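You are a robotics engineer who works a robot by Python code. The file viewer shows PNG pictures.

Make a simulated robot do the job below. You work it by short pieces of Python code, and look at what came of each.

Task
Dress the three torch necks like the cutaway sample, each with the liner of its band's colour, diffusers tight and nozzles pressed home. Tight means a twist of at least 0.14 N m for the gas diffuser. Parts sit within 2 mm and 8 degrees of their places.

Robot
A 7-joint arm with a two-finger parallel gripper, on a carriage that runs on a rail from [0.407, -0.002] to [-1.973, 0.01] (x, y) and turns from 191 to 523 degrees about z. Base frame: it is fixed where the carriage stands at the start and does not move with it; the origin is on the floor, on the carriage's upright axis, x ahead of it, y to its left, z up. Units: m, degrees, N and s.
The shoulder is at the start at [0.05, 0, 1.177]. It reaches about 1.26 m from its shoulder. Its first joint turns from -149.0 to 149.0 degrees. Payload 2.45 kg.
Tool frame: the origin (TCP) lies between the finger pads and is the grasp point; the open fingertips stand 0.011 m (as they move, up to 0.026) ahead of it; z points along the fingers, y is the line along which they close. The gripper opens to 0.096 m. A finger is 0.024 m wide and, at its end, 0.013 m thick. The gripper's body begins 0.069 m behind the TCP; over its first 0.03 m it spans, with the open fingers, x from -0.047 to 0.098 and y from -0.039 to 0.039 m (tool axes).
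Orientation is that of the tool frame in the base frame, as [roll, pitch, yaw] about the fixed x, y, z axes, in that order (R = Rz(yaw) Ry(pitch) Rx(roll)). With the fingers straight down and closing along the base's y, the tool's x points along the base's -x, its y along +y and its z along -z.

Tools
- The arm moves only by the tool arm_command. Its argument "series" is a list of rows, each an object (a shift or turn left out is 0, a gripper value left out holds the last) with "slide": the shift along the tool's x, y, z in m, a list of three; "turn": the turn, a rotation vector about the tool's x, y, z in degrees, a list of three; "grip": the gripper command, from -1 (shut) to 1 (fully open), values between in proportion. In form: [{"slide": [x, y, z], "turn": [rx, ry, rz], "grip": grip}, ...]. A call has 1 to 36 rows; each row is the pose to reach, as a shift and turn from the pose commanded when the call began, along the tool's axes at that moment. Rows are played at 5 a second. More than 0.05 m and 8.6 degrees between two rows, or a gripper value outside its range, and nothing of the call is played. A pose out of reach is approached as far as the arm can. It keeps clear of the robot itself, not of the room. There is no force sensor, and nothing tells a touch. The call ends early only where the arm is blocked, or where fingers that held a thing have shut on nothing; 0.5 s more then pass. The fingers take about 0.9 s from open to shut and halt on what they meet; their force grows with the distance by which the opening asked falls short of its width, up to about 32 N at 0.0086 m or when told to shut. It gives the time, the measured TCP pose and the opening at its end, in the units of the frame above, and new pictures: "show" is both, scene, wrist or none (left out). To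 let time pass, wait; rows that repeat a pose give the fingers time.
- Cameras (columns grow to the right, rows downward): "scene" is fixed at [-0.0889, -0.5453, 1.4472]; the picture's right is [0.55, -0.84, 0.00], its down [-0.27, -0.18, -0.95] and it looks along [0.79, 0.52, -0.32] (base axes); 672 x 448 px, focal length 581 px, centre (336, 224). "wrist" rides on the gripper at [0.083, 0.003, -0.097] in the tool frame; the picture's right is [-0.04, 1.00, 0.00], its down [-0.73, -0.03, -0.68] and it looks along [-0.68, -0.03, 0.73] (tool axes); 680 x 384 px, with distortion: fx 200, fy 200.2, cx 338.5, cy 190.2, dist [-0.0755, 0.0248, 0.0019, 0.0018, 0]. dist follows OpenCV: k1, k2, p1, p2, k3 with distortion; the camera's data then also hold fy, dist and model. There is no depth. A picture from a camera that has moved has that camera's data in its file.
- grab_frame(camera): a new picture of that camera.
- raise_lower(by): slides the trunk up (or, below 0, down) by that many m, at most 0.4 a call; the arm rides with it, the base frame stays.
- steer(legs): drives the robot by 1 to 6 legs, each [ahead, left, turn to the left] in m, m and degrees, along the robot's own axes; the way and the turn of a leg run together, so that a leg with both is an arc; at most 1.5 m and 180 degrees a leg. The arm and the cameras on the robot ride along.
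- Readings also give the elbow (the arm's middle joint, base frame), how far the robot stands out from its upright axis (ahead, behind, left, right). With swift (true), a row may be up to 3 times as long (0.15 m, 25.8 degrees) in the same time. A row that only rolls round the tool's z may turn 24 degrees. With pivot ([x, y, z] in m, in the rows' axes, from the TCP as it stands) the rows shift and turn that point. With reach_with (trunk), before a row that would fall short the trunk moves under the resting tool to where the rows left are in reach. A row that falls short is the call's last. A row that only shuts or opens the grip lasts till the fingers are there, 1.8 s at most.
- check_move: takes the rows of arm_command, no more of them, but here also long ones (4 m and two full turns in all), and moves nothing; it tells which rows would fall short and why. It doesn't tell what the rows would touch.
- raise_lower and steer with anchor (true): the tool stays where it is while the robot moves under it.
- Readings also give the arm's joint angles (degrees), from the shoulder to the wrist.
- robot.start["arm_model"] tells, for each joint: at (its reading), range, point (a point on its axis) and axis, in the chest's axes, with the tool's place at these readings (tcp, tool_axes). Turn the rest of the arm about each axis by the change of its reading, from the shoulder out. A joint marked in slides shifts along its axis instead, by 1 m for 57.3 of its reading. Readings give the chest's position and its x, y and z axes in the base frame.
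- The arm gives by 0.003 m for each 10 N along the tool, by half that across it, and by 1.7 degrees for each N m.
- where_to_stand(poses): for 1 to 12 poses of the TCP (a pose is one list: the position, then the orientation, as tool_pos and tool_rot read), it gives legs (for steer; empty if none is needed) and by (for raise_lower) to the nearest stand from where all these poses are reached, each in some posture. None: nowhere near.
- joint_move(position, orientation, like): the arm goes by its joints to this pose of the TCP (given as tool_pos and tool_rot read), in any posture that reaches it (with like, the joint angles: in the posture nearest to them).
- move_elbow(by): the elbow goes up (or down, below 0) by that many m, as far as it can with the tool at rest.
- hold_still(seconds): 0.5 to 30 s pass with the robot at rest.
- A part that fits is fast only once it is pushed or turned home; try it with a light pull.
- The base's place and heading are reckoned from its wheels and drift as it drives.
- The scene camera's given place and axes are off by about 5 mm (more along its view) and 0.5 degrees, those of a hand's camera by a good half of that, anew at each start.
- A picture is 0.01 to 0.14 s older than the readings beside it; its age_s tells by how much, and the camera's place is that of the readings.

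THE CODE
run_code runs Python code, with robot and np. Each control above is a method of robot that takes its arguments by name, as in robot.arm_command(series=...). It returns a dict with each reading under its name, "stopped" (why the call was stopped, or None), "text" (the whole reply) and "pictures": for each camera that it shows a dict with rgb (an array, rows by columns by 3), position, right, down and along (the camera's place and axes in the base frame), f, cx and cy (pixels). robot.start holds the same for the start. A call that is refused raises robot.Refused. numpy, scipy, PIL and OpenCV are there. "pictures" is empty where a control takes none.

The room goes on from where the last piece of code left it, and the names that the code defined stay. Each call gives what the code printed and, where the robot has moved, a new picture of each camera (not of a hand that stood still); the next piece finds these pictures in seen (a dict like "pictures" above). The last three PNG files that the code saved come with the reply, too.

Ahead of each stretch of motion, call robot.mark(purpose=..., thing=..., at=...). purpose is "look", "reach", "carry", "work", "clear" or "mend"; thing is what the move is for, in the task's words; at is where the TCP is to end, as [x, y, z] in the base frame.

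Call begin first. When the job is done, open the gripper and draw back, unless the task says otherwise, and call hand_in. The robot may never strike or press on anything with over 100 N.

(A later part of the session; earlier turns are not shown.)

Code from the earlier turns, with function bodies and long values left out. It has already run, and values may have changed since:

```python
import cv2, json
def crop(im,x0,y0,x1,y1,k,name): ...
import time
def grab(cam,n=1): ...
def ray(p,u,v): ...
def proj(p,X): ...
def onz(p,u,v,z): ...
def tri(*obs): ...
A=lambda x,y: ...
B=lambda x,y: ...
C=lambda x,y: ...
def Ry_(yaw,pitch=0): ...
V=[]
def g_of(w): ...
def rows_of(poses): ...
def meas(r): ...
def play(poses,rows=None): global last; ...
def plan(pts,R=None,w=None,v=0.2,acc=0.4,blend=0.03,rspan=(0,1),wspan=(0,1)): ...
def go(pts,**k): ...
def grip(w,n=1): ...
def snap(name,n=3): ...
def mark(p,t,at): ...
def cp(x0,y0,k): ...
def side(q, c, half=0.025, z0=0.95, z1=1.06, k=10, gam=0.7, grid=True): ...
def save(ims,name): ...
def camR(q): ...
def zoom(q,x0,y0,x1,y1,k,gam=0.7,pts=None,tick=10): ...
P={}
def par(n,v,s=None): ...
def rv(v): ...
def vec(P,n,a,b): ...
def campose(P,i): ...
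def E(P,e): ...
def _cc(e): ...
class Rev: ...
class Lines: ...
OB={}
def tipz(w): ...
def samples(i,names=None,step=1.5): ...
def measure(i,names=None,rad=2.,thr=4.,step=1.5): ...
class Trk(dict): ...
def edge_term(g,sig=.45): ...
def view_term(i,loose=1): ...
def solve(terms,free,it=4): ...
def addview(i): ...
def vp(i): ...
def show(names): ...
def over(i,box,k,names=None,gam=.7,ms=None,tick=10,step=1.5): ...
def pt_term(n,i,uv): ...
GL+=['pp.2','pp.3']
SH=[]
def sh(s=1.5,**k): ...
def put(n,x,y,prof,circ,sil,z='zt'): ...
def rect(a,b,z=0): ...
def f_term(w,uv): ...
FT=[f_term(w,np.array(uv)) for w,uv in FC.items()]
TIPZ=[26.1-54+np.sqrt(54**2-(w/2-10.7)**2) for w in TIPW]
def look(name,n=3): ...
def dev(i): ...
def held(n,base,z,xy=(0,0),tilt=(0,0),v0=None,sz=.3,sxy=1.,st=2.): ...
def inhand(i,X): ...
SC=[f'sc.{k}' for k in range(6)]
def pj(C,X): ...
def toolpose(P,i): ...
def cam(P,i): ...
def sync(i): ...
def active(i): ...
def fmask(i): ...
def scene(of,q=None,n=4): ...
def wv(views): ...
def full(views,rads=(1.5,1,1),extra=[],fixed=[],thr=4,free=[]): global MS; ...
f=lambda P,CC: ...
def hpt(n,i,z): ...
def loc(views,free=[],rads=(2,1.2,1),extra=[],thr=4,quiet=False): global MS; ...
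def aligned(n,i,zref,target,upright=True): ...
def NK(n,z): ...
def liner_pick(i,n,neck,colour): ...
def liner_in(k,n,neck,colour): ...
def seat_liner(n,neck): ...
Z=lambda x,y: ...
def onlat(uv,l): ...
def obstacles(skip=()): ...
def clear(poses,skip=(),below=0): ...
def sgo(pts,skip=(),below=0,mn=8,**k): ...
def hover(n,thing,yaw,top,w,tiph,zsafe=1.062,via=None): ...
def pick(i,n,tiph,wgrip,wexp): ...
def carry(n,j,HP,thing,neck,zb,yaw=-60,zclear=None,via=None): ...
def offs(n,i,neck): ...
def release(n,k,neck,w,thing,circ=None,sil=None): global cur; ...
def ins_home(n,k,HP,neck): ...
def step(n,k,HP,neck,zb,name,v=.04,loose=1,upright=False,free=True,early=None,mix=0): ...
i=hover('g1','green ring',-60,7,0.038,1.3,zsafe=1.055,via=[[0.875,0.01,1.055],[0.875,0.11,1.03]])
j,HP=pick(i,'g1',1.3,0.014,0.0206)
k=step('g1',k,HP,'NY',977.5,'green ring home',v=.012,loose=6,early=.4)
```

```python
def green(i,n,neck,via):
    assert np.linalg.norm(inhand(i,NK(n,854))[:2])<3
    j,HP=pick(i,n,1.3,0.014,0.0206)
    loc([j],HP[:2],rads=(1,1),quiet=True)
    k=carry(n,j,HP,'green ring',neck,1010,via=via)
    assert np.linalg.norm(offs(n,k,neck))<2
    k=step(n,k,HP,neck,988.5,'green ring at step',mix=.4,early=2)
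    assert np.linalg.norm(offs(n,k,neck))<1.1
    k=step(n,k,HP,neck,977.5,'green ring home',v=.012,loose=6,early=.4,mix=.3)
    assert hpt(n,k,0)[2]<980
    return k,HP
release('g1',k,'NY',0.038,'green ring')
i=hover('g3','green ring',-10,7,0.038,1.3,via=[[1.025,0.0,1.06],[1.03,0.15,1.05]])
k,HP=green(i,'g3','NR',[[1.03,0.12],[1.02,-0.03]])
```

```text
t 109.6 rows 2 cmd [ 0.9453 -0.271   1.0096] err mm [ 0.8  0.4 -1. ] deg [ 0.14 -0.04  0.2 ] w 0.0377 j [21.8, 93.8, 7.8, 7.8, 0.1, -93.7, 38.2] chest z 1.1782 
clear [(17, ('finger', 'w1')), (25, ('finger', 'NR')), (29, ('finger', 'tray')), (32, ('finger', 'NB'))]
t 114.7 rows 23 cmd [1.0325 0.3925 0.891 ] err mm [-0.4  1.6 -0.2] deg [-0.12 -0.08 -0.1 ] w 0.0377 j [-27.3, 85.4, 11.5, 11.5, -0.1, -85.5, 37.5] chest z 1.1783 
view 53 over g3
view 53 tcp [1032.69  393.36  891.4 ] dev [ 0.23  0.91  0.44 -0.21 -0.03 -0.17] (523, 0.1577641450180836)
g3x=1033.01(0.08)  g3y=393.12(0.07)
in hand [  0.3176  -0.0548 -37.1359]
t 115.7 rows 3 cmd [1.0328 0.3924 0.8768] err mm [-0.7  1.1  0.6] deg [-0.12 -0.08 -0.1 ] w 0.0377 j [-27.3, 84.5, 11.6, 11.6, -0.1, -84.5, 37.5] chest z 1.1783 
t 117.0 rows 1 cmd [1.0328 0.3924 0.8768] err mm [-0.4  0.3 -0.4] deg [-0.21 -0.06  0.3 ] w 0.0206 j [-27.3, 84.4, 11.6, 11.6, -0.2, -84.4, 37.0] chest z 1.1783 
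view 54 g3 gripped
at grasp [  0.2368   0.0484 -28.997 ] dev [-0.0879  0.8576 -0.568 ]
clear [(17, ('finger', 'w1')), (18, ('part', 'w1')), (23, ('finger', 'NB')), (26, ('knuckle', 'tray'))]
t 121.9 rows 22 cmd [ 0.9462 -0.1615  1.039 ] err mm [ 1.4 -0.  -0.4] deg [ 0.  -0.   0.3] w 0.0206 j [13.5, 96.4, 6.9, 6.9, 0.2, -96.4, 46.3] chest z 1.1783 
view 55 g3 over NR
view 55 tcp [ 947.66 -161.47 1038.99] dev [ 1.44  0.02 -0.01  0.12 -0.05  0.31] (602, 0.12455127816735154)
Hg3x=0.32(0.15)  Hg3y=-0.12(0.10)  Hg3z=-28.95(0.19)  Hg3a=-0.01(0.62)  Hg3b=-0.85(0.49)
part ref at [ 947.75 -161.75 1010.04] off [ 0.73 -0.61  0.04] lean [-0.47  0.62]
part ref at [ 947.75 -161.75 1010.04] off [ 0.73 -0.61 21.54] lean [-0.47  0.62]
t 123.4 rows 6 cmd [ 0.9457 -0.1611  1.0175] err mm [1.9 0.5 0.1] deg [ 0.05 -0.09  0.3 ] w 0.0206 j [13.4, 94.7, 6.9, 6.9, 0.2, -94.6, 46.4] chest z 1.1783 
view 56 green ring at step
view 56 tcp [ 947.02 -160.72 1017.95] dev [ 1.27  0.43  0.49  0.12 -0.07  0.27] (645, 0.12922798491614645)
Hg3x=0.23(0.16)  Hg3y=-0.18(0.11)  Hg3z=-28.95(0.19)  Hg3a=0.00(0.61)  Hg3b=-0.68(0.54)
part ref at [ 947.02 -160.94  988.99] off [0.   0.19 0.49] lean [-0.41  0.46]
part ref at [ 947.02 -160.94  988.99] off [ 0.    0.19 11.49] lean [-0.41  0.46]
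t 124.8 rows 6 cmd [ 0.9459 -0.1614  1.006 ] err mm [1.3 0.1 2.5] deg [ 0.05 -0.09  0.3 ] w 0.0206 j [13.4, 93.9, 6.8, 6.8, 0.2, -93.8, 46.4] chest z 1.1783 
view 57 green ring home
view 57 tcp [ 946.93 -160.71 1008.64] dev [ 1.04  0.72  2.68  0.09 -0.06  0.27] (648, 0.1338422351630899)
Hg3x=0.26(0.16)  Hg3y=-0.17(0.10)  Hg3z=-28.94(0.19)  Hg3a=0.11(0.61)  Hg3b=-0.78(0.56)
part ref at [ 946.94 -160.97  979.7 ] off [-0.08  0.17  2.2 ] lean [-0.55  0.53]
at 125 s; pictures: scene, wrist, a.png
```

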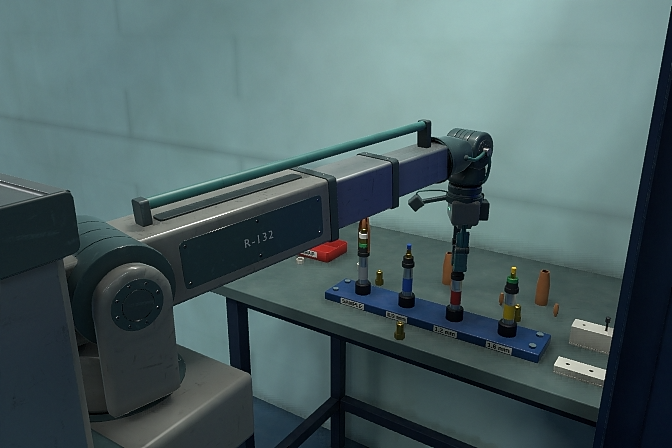

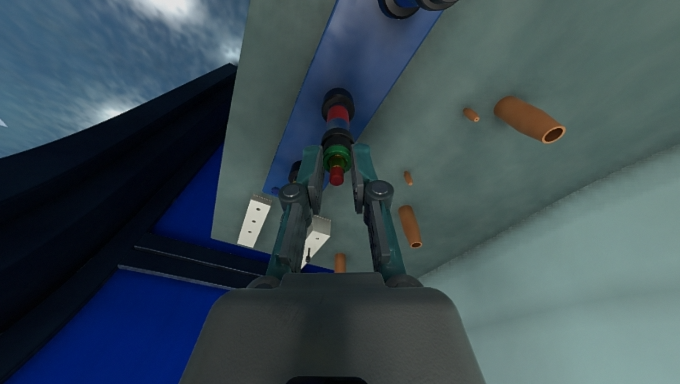

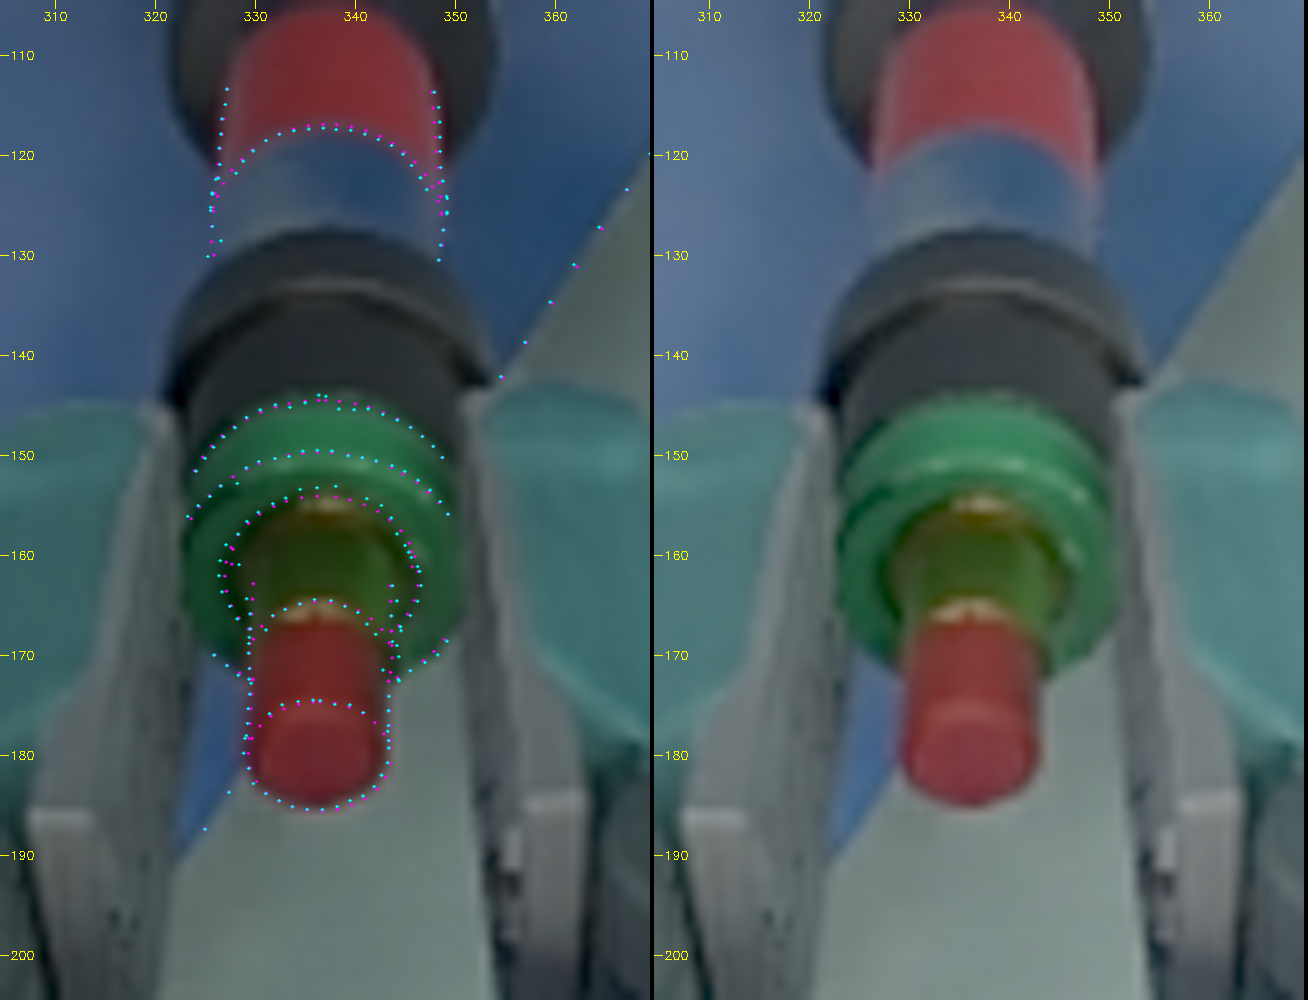

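```python
TIP=29.2
release('g3',k,'NR',0.038,'green ring')
i=hover('g2','green ring',-30,7,0.038,1.3,zsafe=1.058,via=[[0.875,0.0,1.058],[0.872,0.11,1.05]])
k,HP=green(i,'g2','NB',[[0.872,0.11],[0.88,0.02]])
def top(q,c,z,half=20,k=15,gam=.6):
    s=np.arange(-half*k,half*k)/k; X=np.stack(np.broadcast_arrays(c[0]+s[None,:],c[1]-s[:,None],z),-1)/1e3
    uv=proj(q,X.reshape(-1,3)).reshape(len(s),len(s),2).astype(np.float32)
    return np.ascontiguousarray((255*(np.clip(cv2.remap(q['avg'],uv[...,0],uv[...,1],cv2.INTER_CUBIC),0,255)/255)**gam).astype(np.uint8))
save([top(V[2],NK('d2',0),858),top(V[47],NK('d2',0),858),top(V[47],NK('d1',0),858)],'b.png')
save([top(V[7],NK('d1',0),858),top(V[52],NK('d3',0),858),top(V[25],NK('d3',0),858)],'c.png')
```

```text
t 125.7 rows 2 cmd [ 0.9459 -0.1614  1.0083] err mm [1.3 0.1 0.2] deg [-0.04 -0.14  0.3 ] w 0.0375 j [13.4, 93.9, 6.8, 6.8, 0.1, -93.8, 46.4] chest z 1.1782 
clear [(22, ('finger', 'NB')), (24, ('knuckle', 'NS')), (29, ('finger', 'NS')), (38, ('finger', 'w1'))]
t 130.3 rows 20 cmd [0.9223 0.3799 0.8915] err mm [0.5 0.9 0.6] deg [-0.09  0.05  0.1 ] w 0.0375 j [-30.2, 84.8, 8.6, 8.6, -0.1, -84.9, 60.2] chest z 1.1783 
view 58 over g2
view 58 tcp [923.01 380.5  891.61] dev [ 0.73  0.55  0.14 -0.16 -0.01  0.04] (666, 0.15636792469837923)
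g2x=923.20(0.12)  g2y=380.61(0.10)
in hand [  0.05     0.2866 -37.3442]
t 131.3 rows 3 cmd [0.9225 0.3802 0.8776] err mm [-0.4  0.5  0.7] deg [-0.09  0.05  0.1 ] w 0.0375 j [-30.2, 83.8, 8.7, 8.7, -0.1, -83.9, 60.2] chest z 1.1783 
t 132.1 rows 1 cmd [0.9225 0.3802 0.8776] err mm [-0.4  0.4  0.6] deg [-0.09  0.05  0.1 ] w 0.0204 j [-30.2, 83.8, 8.7, 8.7, -0.1, -83.9, 60.2] chest z 1.1783 
view 59 g2 gripped
at grasp [ -0.0951   0.0606 -30.3045] dev [ 0.7137  0.4058 -0.0504]
clear [(23, ('knuckle', 'NS')), (28, ('finger', 'NS')), (38, ('finger', 'w1')), (38, ('part', 'w1'))]
t 136.4 rows 19 cmd [ 0.9471 -0.0517  1.0403] err mm [ 1.   1.1 -0.1] deg [-0.22 -0.01  0.3 ] w 0.0204 j [4.3, 96.8, 6.5, 6.5, -0.2, -96.7, 55.5] chest z 1.1783 
view 60 g2 over NB
view 60 tcp [ 947.35  -51.11 1041.28] dev [ 0.25  0.59  0.98 -0.24 -0.    0.26] (609, 0.1644331553305158)
Hg2x=0.01(0.15)  Hg2y=-0.17(0.10)  Hg2z=-30.28(0.19)  Hg2a=0.34(0.63)  Hg2b=-0.52(0.51)
part ref at [ 947.22  -51.33 1011.  ] off [-0.51 -0.37  1.  ] lean [-0.56  0.51]
part ref at [ 947.22  -51.33 1011.  ] off [-0.51 -0.37 22.5 ] lean [-0.56  0.51]
t 137.9 rows 6 cmd [ 0.9474 -0.0514  1.0178] err mm [0.4 0.7 0.4] deg [-0.22 -0.01  0.3 ] w 0.0204 j [4.2, 94.8, 6.4, 6.4, -0.2, -94.8, 55.6] chest z 1.1783 
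view 61 green ring at step
view 61 tcp [ 947.97  -50.71 1017.64] dev [ 0.58  0.67 -0.17 -0.24 -0.01  0.25] (641, 0.15043446652504627)
Hg2x=-0.09(0.16)  Hg2y=-0.28(0.11)  Hg2z=-30.25(0.19)  Hg2a=0.30(0.63)  Hg2b=-0.62(0.55)
part ref at [947.69 -50.9  987.39] off [-0.04  0.07 -1.11] lean [-0.58  0.62]
part ref at [947.69 -50.9  987.39] off [-0.04  0.07  9.89] lean [-0.58  0.62]
t 139.1 rows 5 cmd [ 0.9474 -0.0515  1.0079] err mm [0.  1.  2.3] deg [-0.22 -0.01  0.2 ] w 0.0204 j [4.2, 94.1, 6.4, 6.4, -0.2, -94.1, 55.6] chest z 1.1783 
view 62 green ring home
view 62 tcp [ 947.86  -50.75 1009.37] dev [ 0.5   0.71  1.46 -0.23  0.01  0.25] (642, 0.1603029453634195)
Hg2x=0.02(0.15)  Hg2y=-0.14(0.11)  Hg2z=-30.26(0.19)  Hg2a=0.16(0.64)  Hg2b=-0.64(0.57)
part ref at [947.75 -50.96 979.11] off [ 0.03 -0.    1.61] lean [-0.46  0.71]
at 139 s; pictures: scene, wrist, a.png, b.png, c.png
```

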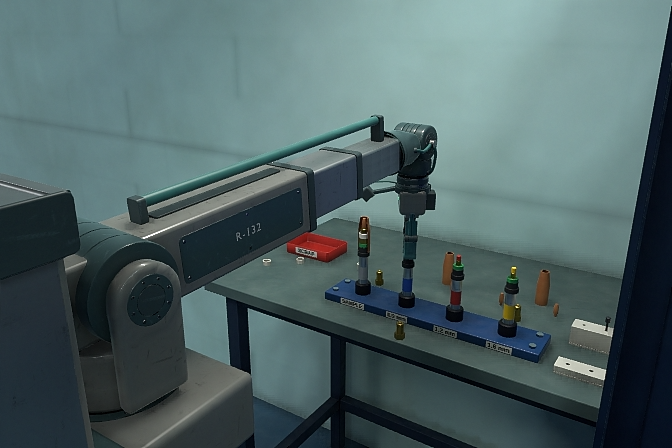

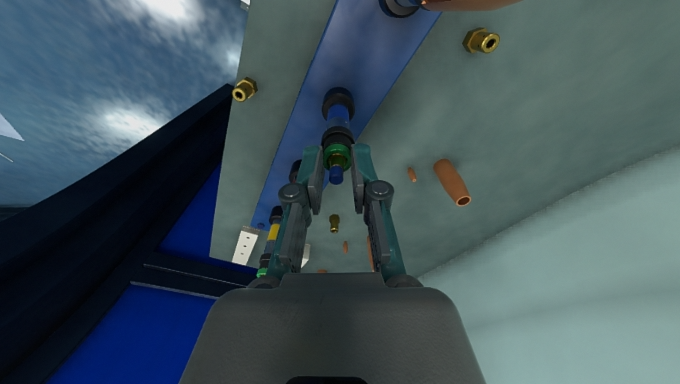

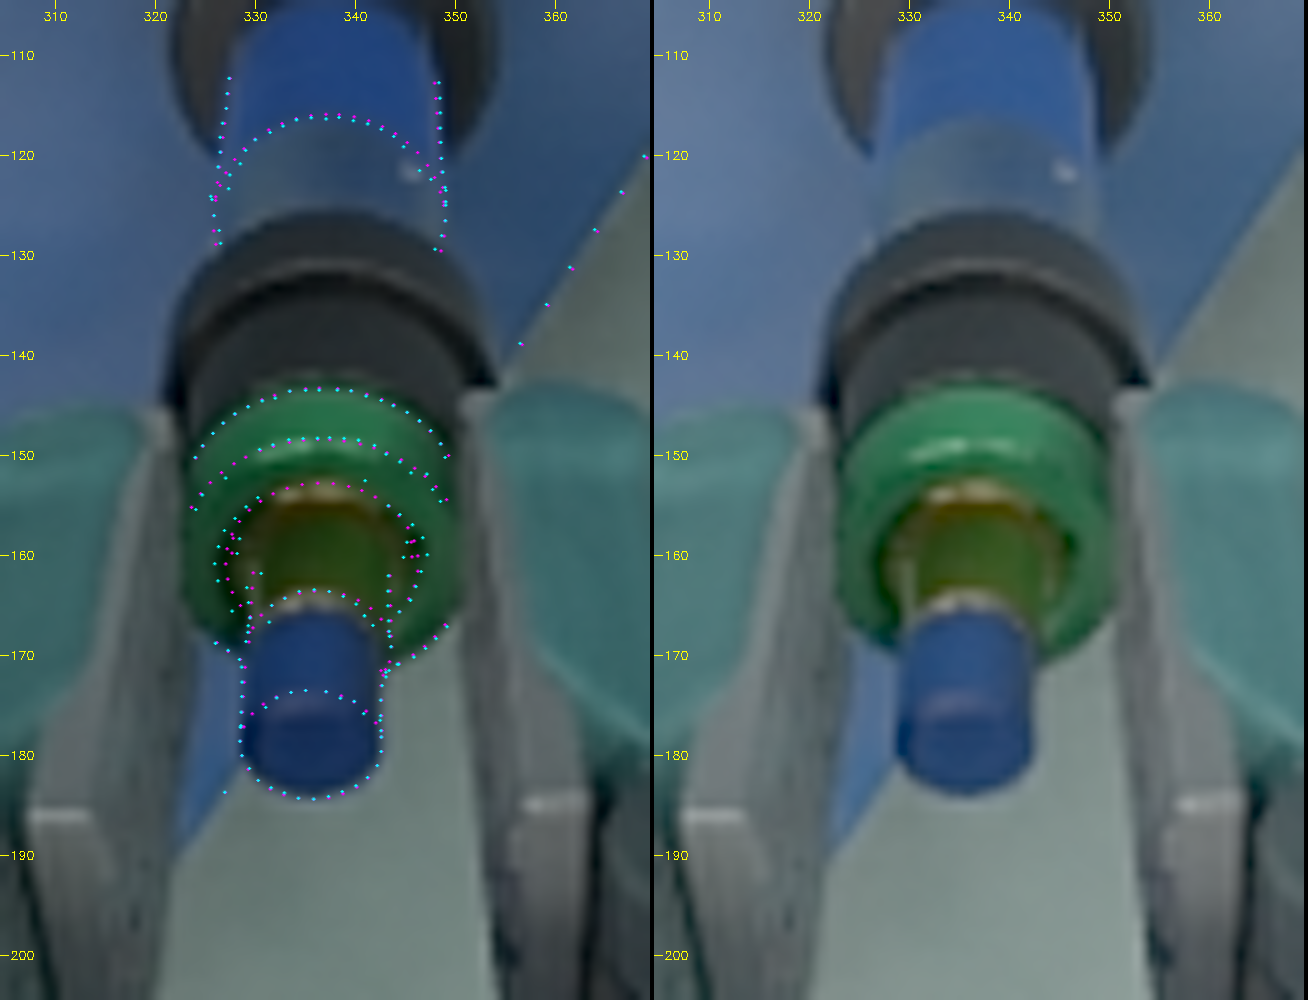

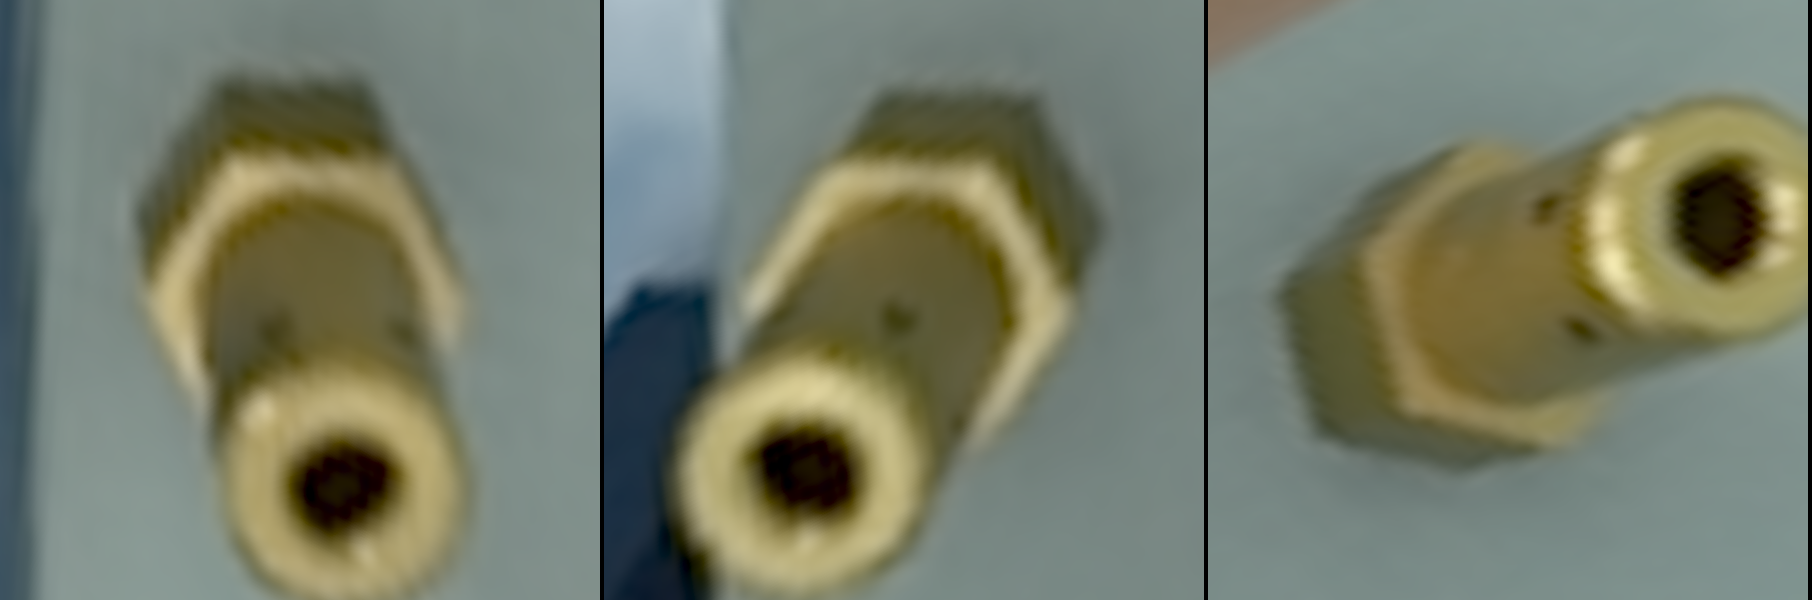

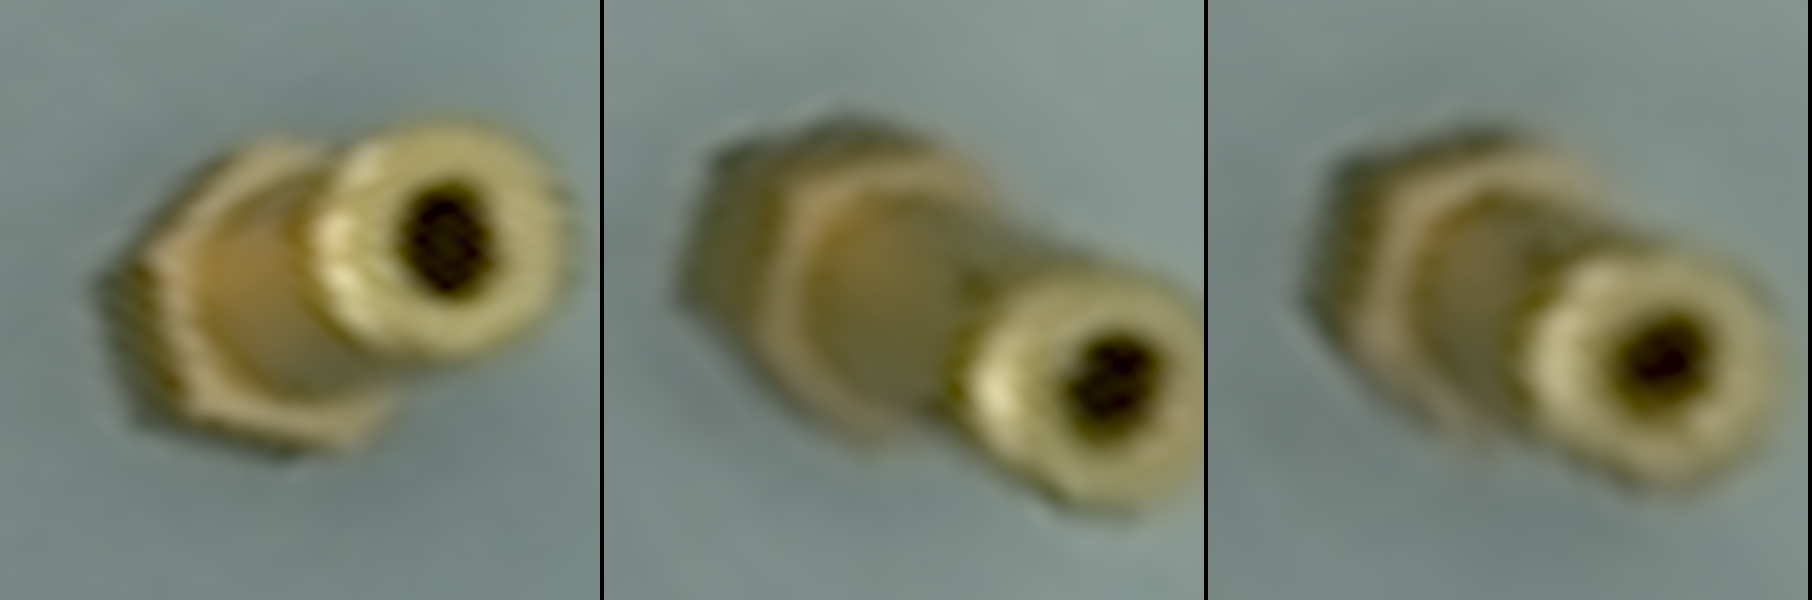

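```python
class Hex(Rev):
    def curves(s): return Rev.curves(s)+[(3,k) for k in range(6)]
    def pts(s,P,i,C,kind,k,t):
        if kind!=3: return Rev.pts(s,P,i,C,kind,k,t)
        o,R=s.frame(P,i); a=np.radians(P[s.name+'h']+60*k+30); n=np.array([np.cos(a),np.sin(a),0]); e=np.array([-n[1],n[0],0])
        return o+(n*P['hx']+e*((t[:,None]-.5)*8.5))@R.T
sh(.5,hx=9.4); P['dr']=9.3
for n,a in(('d1',-13),('d2',-1),('d3',14.5)):
    OB[n].__class__=Hex; sh(5,**{n+'h':a})
DP=[n+c for n in('d1','d2','d3') for c in 'xyh']+['hx','dh','db','dr2']
loc([1,2,3,7,16,25,29,35,47,52,62],DP,rads=(1.2,1),quiet=True); show(DP)
release('g2',k,'NB',0.038,'green ring')
i=hover('d2','gas diffuser',P['d2h']+60,33,0.038,2.5,zsafe=1.056)
```

```text
d1x=1044.85(0.08)  d1y=70.06(0.05)  d1h=-13.30(1.25)  d2x=844.63(0.05)  d2y=-88.33(0.08)  d2h=-2.07(1.46)  d3x=1048.83(0.08)  d3y=-260.62(0.07)  d3h=14.48(1.86)  hx=9.38(0.05)  dh=32.41(0.11)  db=3.45(0.04)  dr2=7.48(0.03)
t 140.0 rows 2 cmd [ 0.9474 -0.0515  1.0093] err mm [-0.3  1.1 -1.1] deg [-0.14  0.04  0.3 ] w 0.0377 j [4.3, 94.0, 6.4, 6.4, -0.1, -94.0, 55.5] chest z 1.1782 
clear [(30, ('finger', 'plate')), (52, ('body', 'NS')), (53, ('camera', 'NS')), (55, ('knuckle', 'plate'))]
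t 146.8 rows 32 cmd [ 0.8438 -0.089   0.9175] err mm [0.8 0.6 1.4] deg [0.11 0.17 0.07] w 0.0377 j [8.8, 85.8, 3.6, 3.6, 0.1, -85.9, -66.7] chest z 1.1783 
view 63 over d2
view 63 tcp [844.89 -90.88 918.04] dev [ 1.05 -1.85  0.58  0.08 -0.01  0.09] (557, 0.134930234729794)
d2x=844.79(0.11)  d2y=-88.32(0.12)
in hand [  2.0654   1.4146 -37.7803]
at 147 s; pictures: scene, wrist, a.png
```

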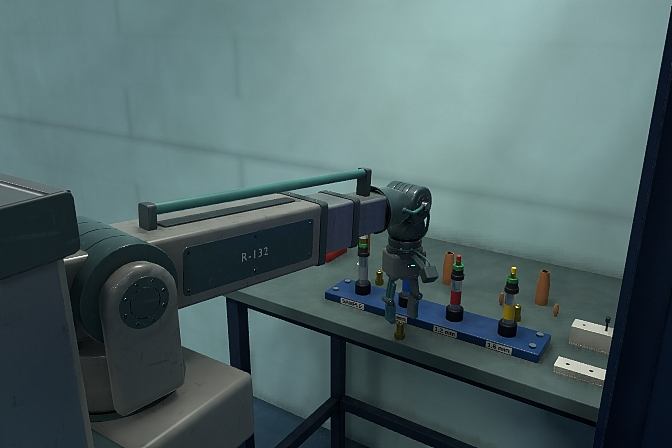

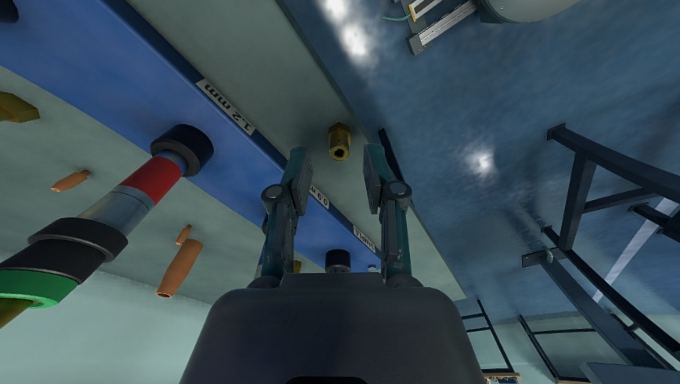

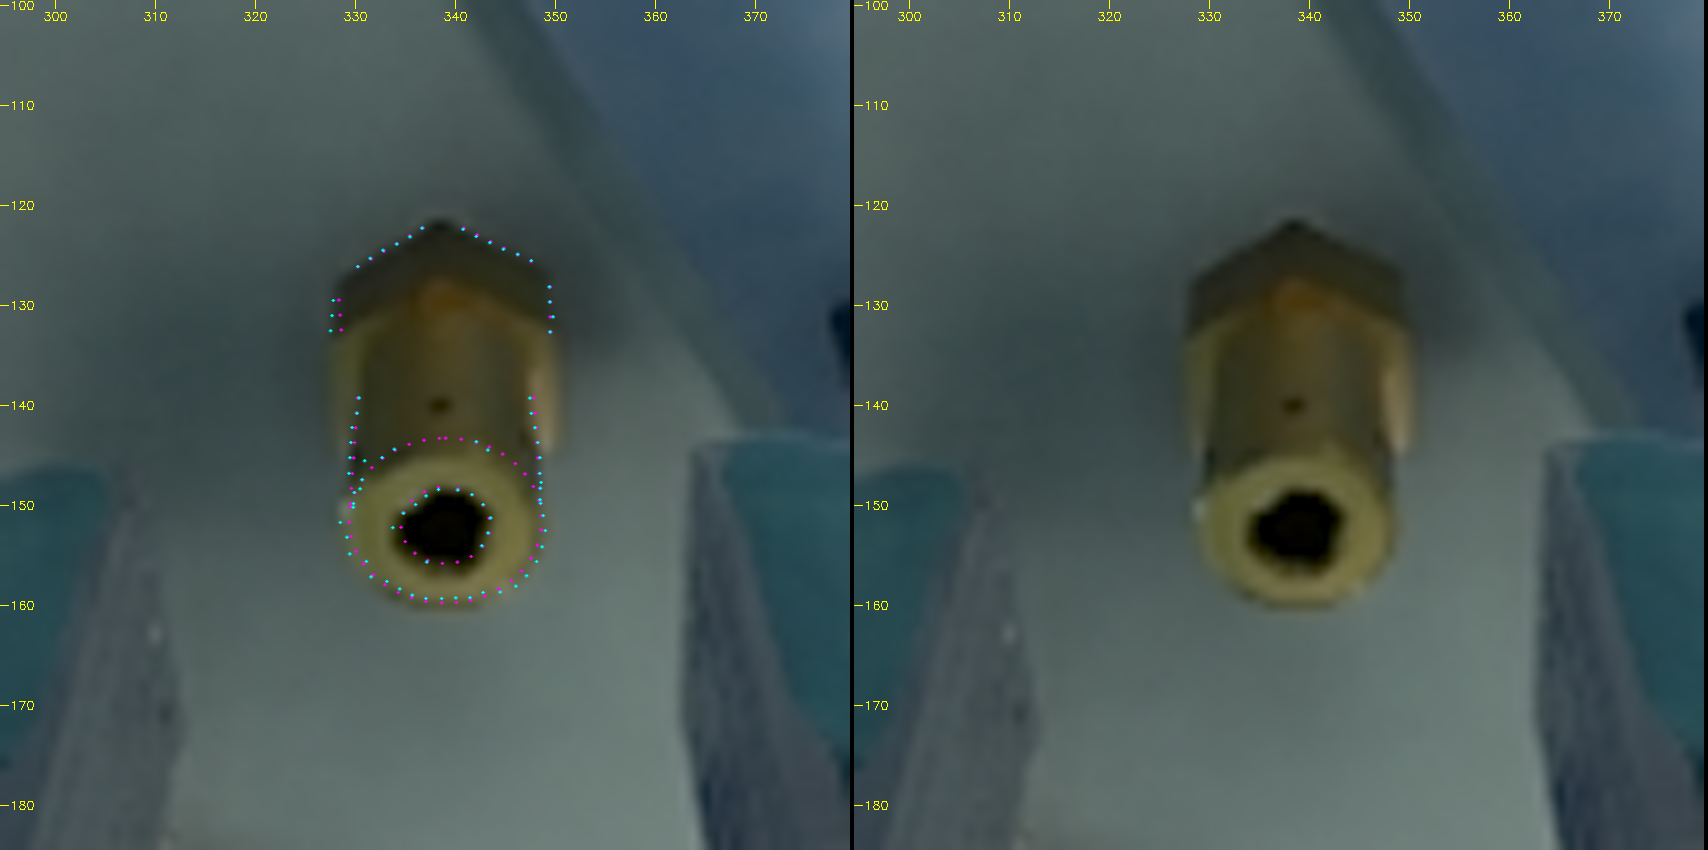

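```python
Pbak=dict(P); FT0=FT; FT=[]
KEY=[1,2,3,4,5,7,8,16,17,20,22,23,25,29,30,33,36,42,45,48,53,56,58,61,63]
V[63]['loose']=1
t=time.time(); full(KEY,rads=(1.2,1),fixed=['he.2','fx','fl','fw','tip95.9','tip42.1','ir2','ih1','nz0','nz1','nz2','dr','lL']); print(time.time()-t)
show(GL); show(['zt','nz3','NBx','NBy','NRx','NRy','NYx','NYy','d2x','d2y','d2h'])
for i in wv(KEY): print(i,V[i]['name'],np.round(vec(P,f'v{i}',0,6),2))
```

```text
(17927, 0.1349645368365136)
(17913, 0.13389249683845914)
12.844291925430298
he.0=81.89(0.08)  he.1=5.07(0.07)  he.2=-94.80(0.31)  he.3=0.34(0.02)  he.4=-0.23(0.03)  he.5=0.42(0.03)  nom.0=82.62(0.20)  nom.1=3.15(0.20)  nom.2=-96.99(0.30)  nom.3=0.07(0.03)  nom.4=-0.09(0.03)  nom.5=0.18(0.03)  off.0=0.88(0.15)  off.1=0.70(0.15)  off.2=0.15(0.15)  off.3=-0.01(0.03)  off.4=-0.03(0.03)  off.5=0.13(0.03)  cb.0=1.24(0.23)  cb.1=0.53(0.23)  cb.2=-0.30(0.34)  pp.0=-0.30(0.05)  pp.1=-0.47(0.09)  fx=11.71(0.09)  fl=42.79(0.22)  fw=1.17(0.23)  tip95.9=11.49(0.18)  tip42.1=25.70(0.20)  pp.2=-0.10(0.06)  pp.3=-0.10(0.02)
zt=847.64(0.16)  nz3=996.47(0.14)  NBx=947.64(0.12)  NBy=-50.70(0.13)  NRx=946.96(0.12)  NRy=-160.70(0.13)  NYx=946.19(0.13)  NYy=-270.82(0.14)  d2x=844.71(0.13)  d2y=-88.00(0.14)  d2h=-1.49(1.26)
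1 way1 [ 0.32  0.13 -0.54  0.12  0.3   0.17]
2 sample [ 0.51 -0.04  0.52 -0.05  0.04  0.23]
3 way3 [ 0.42  0.43 -0.27  0.28 -0.15  0.35]
4 way4 [ 1.18  0.67  0.08  0.12 -0.03  0.12]
5 over blue liner [ 1.53  0.84  0.25  0.09 -0.06  0.03]
7 blue liner over neck [ 1.16  1.1   0.17  0.14 -0.04  0.01]
16 blue liner released [ 0.88  0.61 -0.38 -0.19 -0.12  0.03]
17 over red liner [ 1.35  0.58 -0.02 -0.13 -0.03  0.08]
20 red liner over neck [ 1.09  0.93 -0.17 -0.16  0.02  0.05]
22 red liner home [ 0.43  0.8   0.43  0.03 -0.37  0.06]
23 over yellow liner [ 0.87  0.49  0.63 -0.03  0.05  0.09]
25 yellow liner over neck [0.64 1.06 0.03 0.   0.09 0.08]
29 yellow liner home [ 0.92  1.06  1.75 -0.2  -0.    0.11]
30 over i3 [ 1.25  1.44  0.16 -0.03 -0.18  0.18]
33 insulator at step [ 1.03  0.92 -0.06 -0.05 -0.13  0.14]
36 over i2 [ 1.02  2.08  0.5  -0.05 -0.19  0.17]
42 over i1 [ 0.88  1.09  0.3  -0.1  -0.19  0.16]
45 insulator at step [ 1.08  0.47  0.39  0.06 -0.08  0.13]
48 over g1 [ 0.7   0.84 -0.6   0.08 -0.1   0.15]
53 over g3 [ 0.18  1.11  0.67 -0.16  0.03 -0.13]
56 green ring at step [ 1.16  0.59  0.42  0.16 -0.07  0.29]
58 over g2 [ 0.48  0.75  0.47 -0.1   0.07  0.08]
61 green ring at step [ 0.58  0.78 -0.03 -0.18  0.04  0.27]
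63 over d2 [ 1.19 -1.34  0.8   0.02  0.05  0.14]
at 147 s; pictures: none, as the robot has not moved
```

```python
q=V[63]; print('cam reading dev',q['raw'][0]*1e3-(q['cmd']['p']*1e3+q['cmd']['R']@vec(P,'nom',0,3)))
s=scene(63); p,R=toolpose(P,63); w=18.9
X=np.array([(x,y,z) for x in(-12,12) for y in(-w-13,-w,w,w+13) for z in(27,5,-15)])
save([over(63,(0,0,680,384),3,ms=MS,tick=40)],'a.png')
save([zoom(V[s],375,285,435,345,16,pts=[(pj(cam(P,s),p+X@R.T),(255,0,255))])],'b.png')
```

```text
cam reading dev [ 2.4052 -0.1373  0.2405]
at 147 s; pictures: b.png
```

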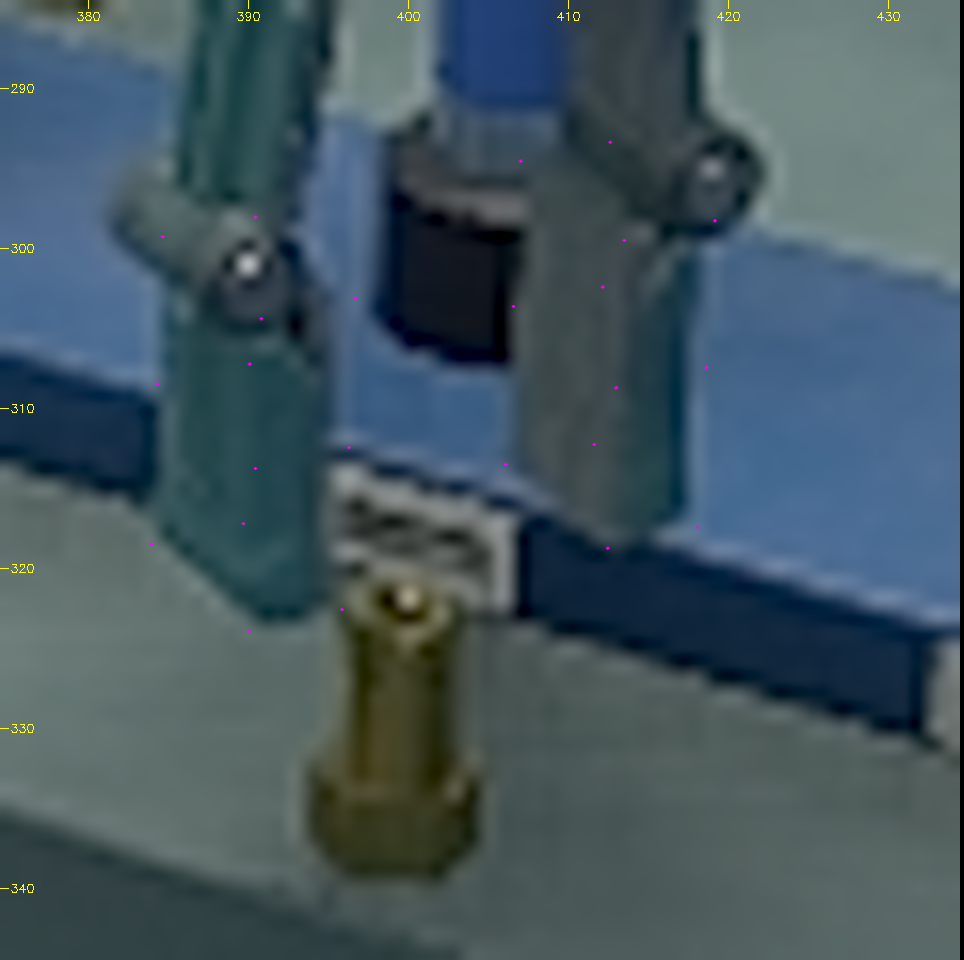

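```python
def full(views,rads=(1.2,1),thr=4):
    global MS
    fixed=['he.2','fx','fl','fw','tip95.9','tip42.1','ir2','ih1','nz0','nz1','nz2','dr','lL']
    for rad in rads:
        MS=[g for i in views for g in measure(i,V[i].get('names'),rad=rad,thr=thr,step=1 if 'of' in V[i] else 1.5) if g['o'].name[0] not in 'HS']
        print(solve([edge_term(g) for g in MS]+[view_term(i) for i in wv(views)],[n for n in GL+SC+SH+sum([vp(i) for i in wv(views)],[]) if n not in fixed],3))
    for i in views: sync(i)
def rep(KEY):
    show(GL[:6]+GL[12:21]); show(['zt','nz3','NBx','NBy','NRx','NRy','NYx','NYy','d2x','d2y','d2h'])
    print(' | '.join(f"{i} {np.round(dev(i),1)}" for i in wv(KEY)))
full(KEY); rep(KEY); print(inhand(63,NK('d2',880)))
```

```text
(17409, 0.1338588552929897)
(17378, 0.13264669688008168)
he.0=83.03(0.17)  he.1=4.89(0.17)  he.2=-94.80(0.31)  he.3=0.35(0.02)  he.4=-0.23(0.03)  he.5=0.39(0.03)  off.0=0.88(0.15)  off.1=0.72(0.15)  off.2=0.16(0.15)  off.3=-0.02(0.03)  off.4=-0.04(0.03)  off.5=0.13(0.03)  cb.0=1.62(0.24)  cb.1=0.22(0.24)  cb.2=-0.28(0.34)
zt=847.42(0.17)  nz3=996.34(0.14)  NBx=946.86(0.18)  NBy=-50.08(0.18)  NRx=946.22(0.18)  NRy=-160.07(0.18)  NYx=945.53(0.19)  NYy=-270.11(0.19)  d2x=844.00(0.18)  d2y=-87.45(0.18)  d2h=-1.26(1.26)
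1 [ 0.5  0.7 -0.5] | 2 [0.7 0.6 0.6] | 3 [ 0.8  0.8 -0.2] | 4 [1.2 0.6 0.1] | 5 [1.6 0.8 0.2] | 7 [1.1 0.9 0.2] | 16 [ 0.8  0.4 -0.3] | 17 [ 1.5  0.6 -0.1] | 20 [ 1.1  0.7 -0.1] | 22 [0.4 0.6 0.5] | 23 [0.9 0.4 0.6] | 25 [0.6 0.9 0.1] | 29 [0.9 0.9 1.8] | 30 [1.2 1.2 0.1] | 33 [1.1 0.7 0. ] | 36 [0.8 1.8 0.5] | 42 [0.6 0.7 0.3] | 45 [1.  0.2 0.4] | 48 [ 0.5  0.5 -0.6] | 53 [0.4 1.6 0.6] | 56 [1.1 0.4 0.4] | 58 [0.6 0.8 0.4] | 61 [ 0.5  0.6 -0. ] | 63 [1.  0.2 0.8]
[  0.7243   1.3383 -38.2228]
at 147 s; pictures: none, as the robot has not moved
```

```python
TIPZ=[z+2.3 for z in TIPZ]; DV=np.array([.88,.65,.2])
for n,nk in(('Lb','NB'),('Lr','NR'),('Ly','NY'),('i1','NB'),('i2','NR'),('i3','NY'),('g2','NB'),('g3','NR'),('g1','NY')):
    for c in 'xy': par('S'+n+c,P[nk+c],.5)
for n in('Si1','Si2','Si3'): OB[n].circ=[0]; OB[n].sil=[0]; par(n+'z',957.3,.1)
for n in('Sg1','Sg2','Sg3'): par(n+'z',979.2,.1)
loc([35,41,47,50,51,52,55,56,57,60,61,62,63],['S'+n+c for n in('Lb','Lr','Ly','i1','i2','i3') for c in 'xy']+['H'+n+c for n in('i1','i2','i3','g1','g2','g3') for c in 'xy']+['SLbz'],quiet=True,rads=(2,1.5,1,1))
show(['S'+n+c for n in('Lb','Lr','Ly','i1','i2','i3') for c in 'xy']+['SLbz'])
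def hexheld(n,HP):
    OB['H'+n].__class__=Hex; par('H'+n+'h',0,3); return HP+['H'+n+'h']
j,HP=pick(63,'d2',2.5,0.0,0.019); HP=hexheld('d2',HP)
loc([j],HP[:2],rads=(1.5,1))
k=carry('d2',j,HP,'gas diffuser','NB',1010,yaw=120)
```

```text
SLbx=946.35(0.10)  SLby=-49.99(0.19)  SLrx=945.62(0.10)  SLry=-159.88(0.18)  SLyx=945.82(0.10)  SLyy=-269.73(0.18)  Si1x=947.02(0.06)  Si1y=-49.66(0.04)  Si2x=946.48(0.06)  Si2y=-160.24(0.04)  Si3x=946.17(0.06)  Si3y=-270.09(0.07)  SLbz=1006.24(0.23)
t 148.3 rows 5 cmd [ 0.8428 -0.0876  0.8785] err mm [ 1.2  0.9 -0.9] deg [0.11 0.17 0.07] w 0.0377 j [8.7, 82.0, 3.7, 3.7, 0.1, -82.1, -66.6] chest z 1.1783 
t 149.0 rows 1 cmd [ 0.8428 -0.0876  0.8785] err mm [ 1.2  0.9 -1. ] deg [0.11 0.17 0.07] w 0.0182 j [8.7, 82.0, 3.7, 3.7, 0.1, -82.0, -66.6] chest z 1.1783 
view 65 d2 gripped
at grasp [ -0.2433  -0.5366 -30.7859] dev [ 0.8601  0.5877 -0.3193]
view 65 tcp [843.71 -87.   878.21] dev [ 0.86  0.59 -0.32  0.07  0.06  0.16] (542, 0.12900123474019431)
Hd2x=-0.07(0.10)  Hd2y=-0.05(0.07)
clear [(25, ('knuckle', 'plate')), (30, ('finger', 'plate')), (40, ('part', 'plate')), (67, ('knuckle', 'NS'))]
t 153.3 rows 19 cmd [ 0.9459 -0.0507  1.0406] err mm [ 0.8  0.2 -0.3] deg [ 0.14 -0.04  0.1 ] w 0.0182 j [4.3, 96.7, 6.4, 6.4, 0.1, -96.6, -124.2] chest z 1.1783 
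view 66 d2 over NB
view 66 tcp [ 946.48  -50.4  1040.47] dev [ 0.58  0.3  -0.11  0.11 -0.03  0.12] (509, 0.180868570178329)
Hd2x=-0.35(0.20)  Hd2y=-0.19(0.19)  Hd2z=-30.67(0.19)  Hd2a=-0.19(0.37)  Hd2b=0.44(0.30)  Hd2h=0.02(2.01)
part ref at [ 946.84  -50.54 1009.8 ] off [-0.02 -0.46 -0.2 ] lean [-0.42  0.17]
at 153 s; pictures: scene, wrist, a.png
```

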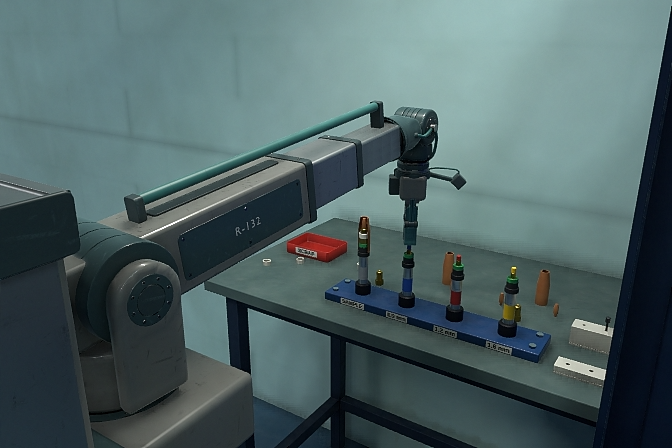

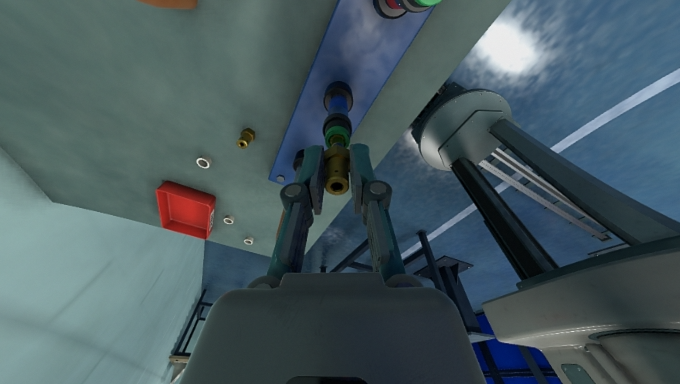

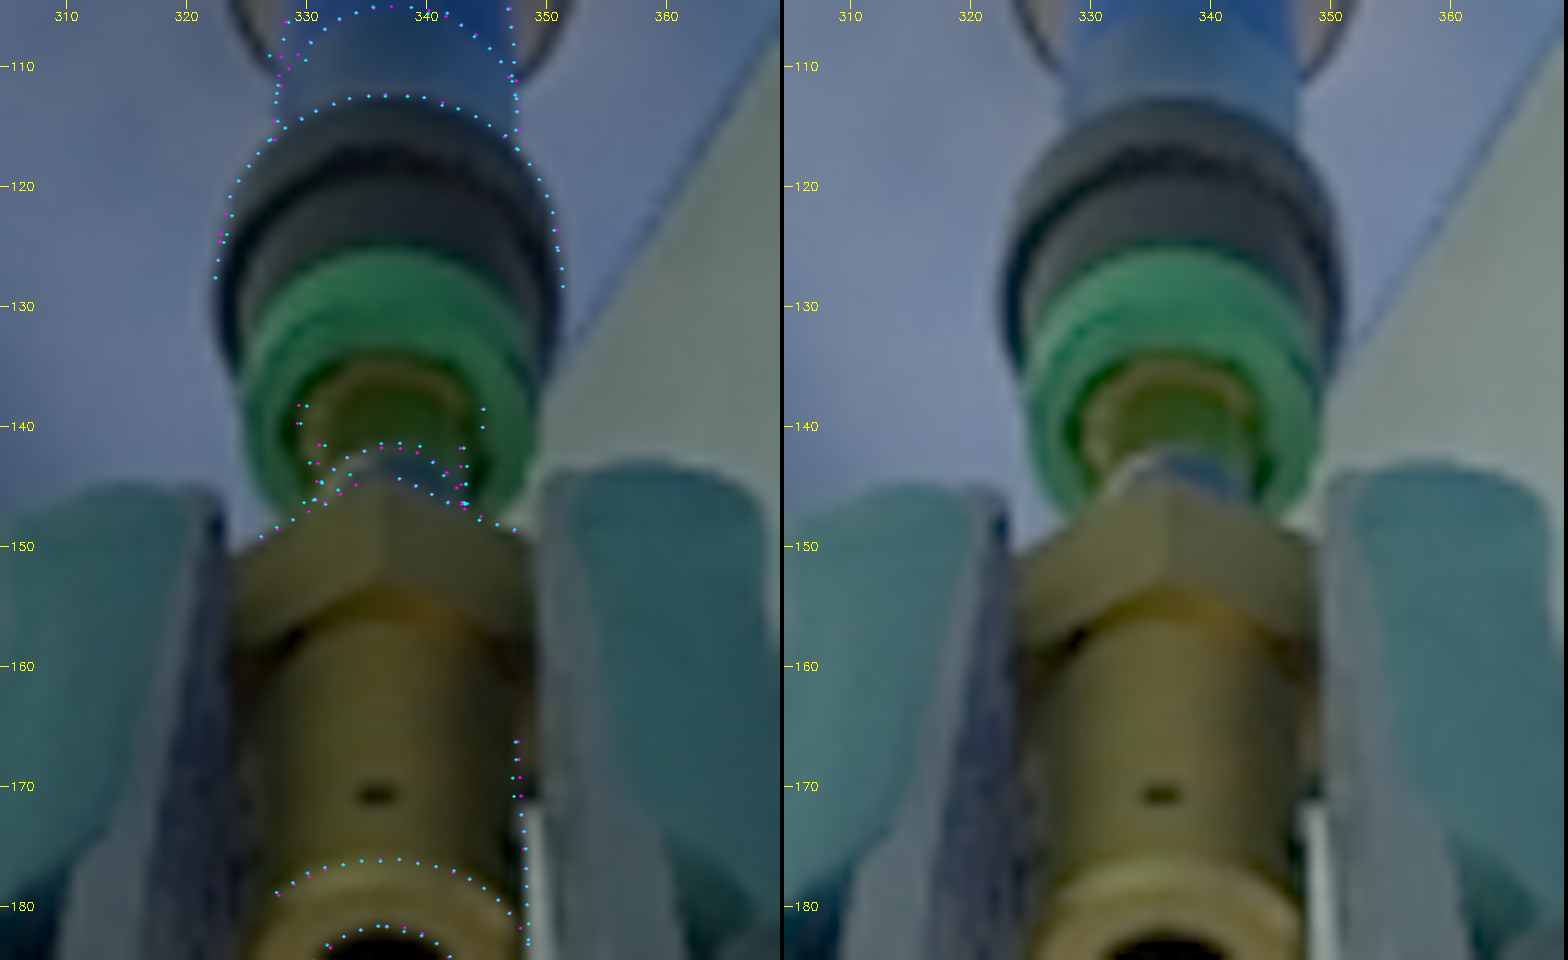

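```python
k=step('d2',k,HP,'NB',999,'diffuser over liner',v=.015,loose=4,early=.8,mix=.2)
assert hpt('d2',k,0)[2]<1000.3 and np.linalg.norm(offs('d2',k,'NB'))<1
k=step('d2',k,HP,'NB',988.5,'diffuser on thread',v=.012,loose=6,early=.6,mix=.2)
```

```text
part ref at [ 946.84  -50.54 1009.8 ] off [-0.02 -0.46 10.8 ] lean [-0.42  0.17]
t 154.7 rows 5 cmd [ 0.9459 -0.0503  1.0298] err mm [ 0.5  0.  -0.3] deg [ 0.14 -0.04  0.1 ] w 0.0182 j [4.2, 95.8, 6.4, 6.4, 0.1, -95.7, -124.2] chest z 1.1783 
view 67 diffuser over liner
view 67 tcp [ 945.97  -49.66 1029.64] dev [ 0.11  0.65 -0.14  0.13 -0.02  0.08] (491, 0.18366782546370658)
Hd2x=-0.54(0.17)  Hd2y=-0.22(0.17)  Hd2z=-30.67(0.19)  Hd2a=-0.21(0.34)  Hd2b=0.72(0.26)  Hd2h=-0.04(1.97)
part ref at [946.44 -49.94 998.97] off [-0.42  0.14 -0.03] lean [-0.56  0.38]
part ref at [946.44 -49.94 998.97] off [-0.42  0.14 10.47] lean [-0.56  0.38]
t 156.1 rows 6 cmd [ 0.9461 -0.0505  1.0193] err mm [ 1.3 -0.1  2.5] deg [ 0.14 -0.04  0.1 ] w 0.0182 j [4.2, 95.2, 6.4, 6.4, 0.0, -95.1, -124.2] chest z 1.1784 
view 68 diffuser on thread
view 68 tcp [ 946.45  -50.11 1022.82] dev [ 0.33  0.35  3.51  0.06 -0.08  0.09] (509, 0.1733319510334514)
Hd2x=-0.73(0.17)  Hd2y=-0.17(0.17)  Hd2z=-30.68(0.19)  Hd2a=-0.09(0.34)  Hd2b=0.75(0.26)  Hd2h=0.56(1.84)
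part ref at [947.   -50.62 992.15] off [ 0.14 -0.54  3.65] lean [-0.53  0.55]
at 156 s; pictures: scene, wrist, a.png
```

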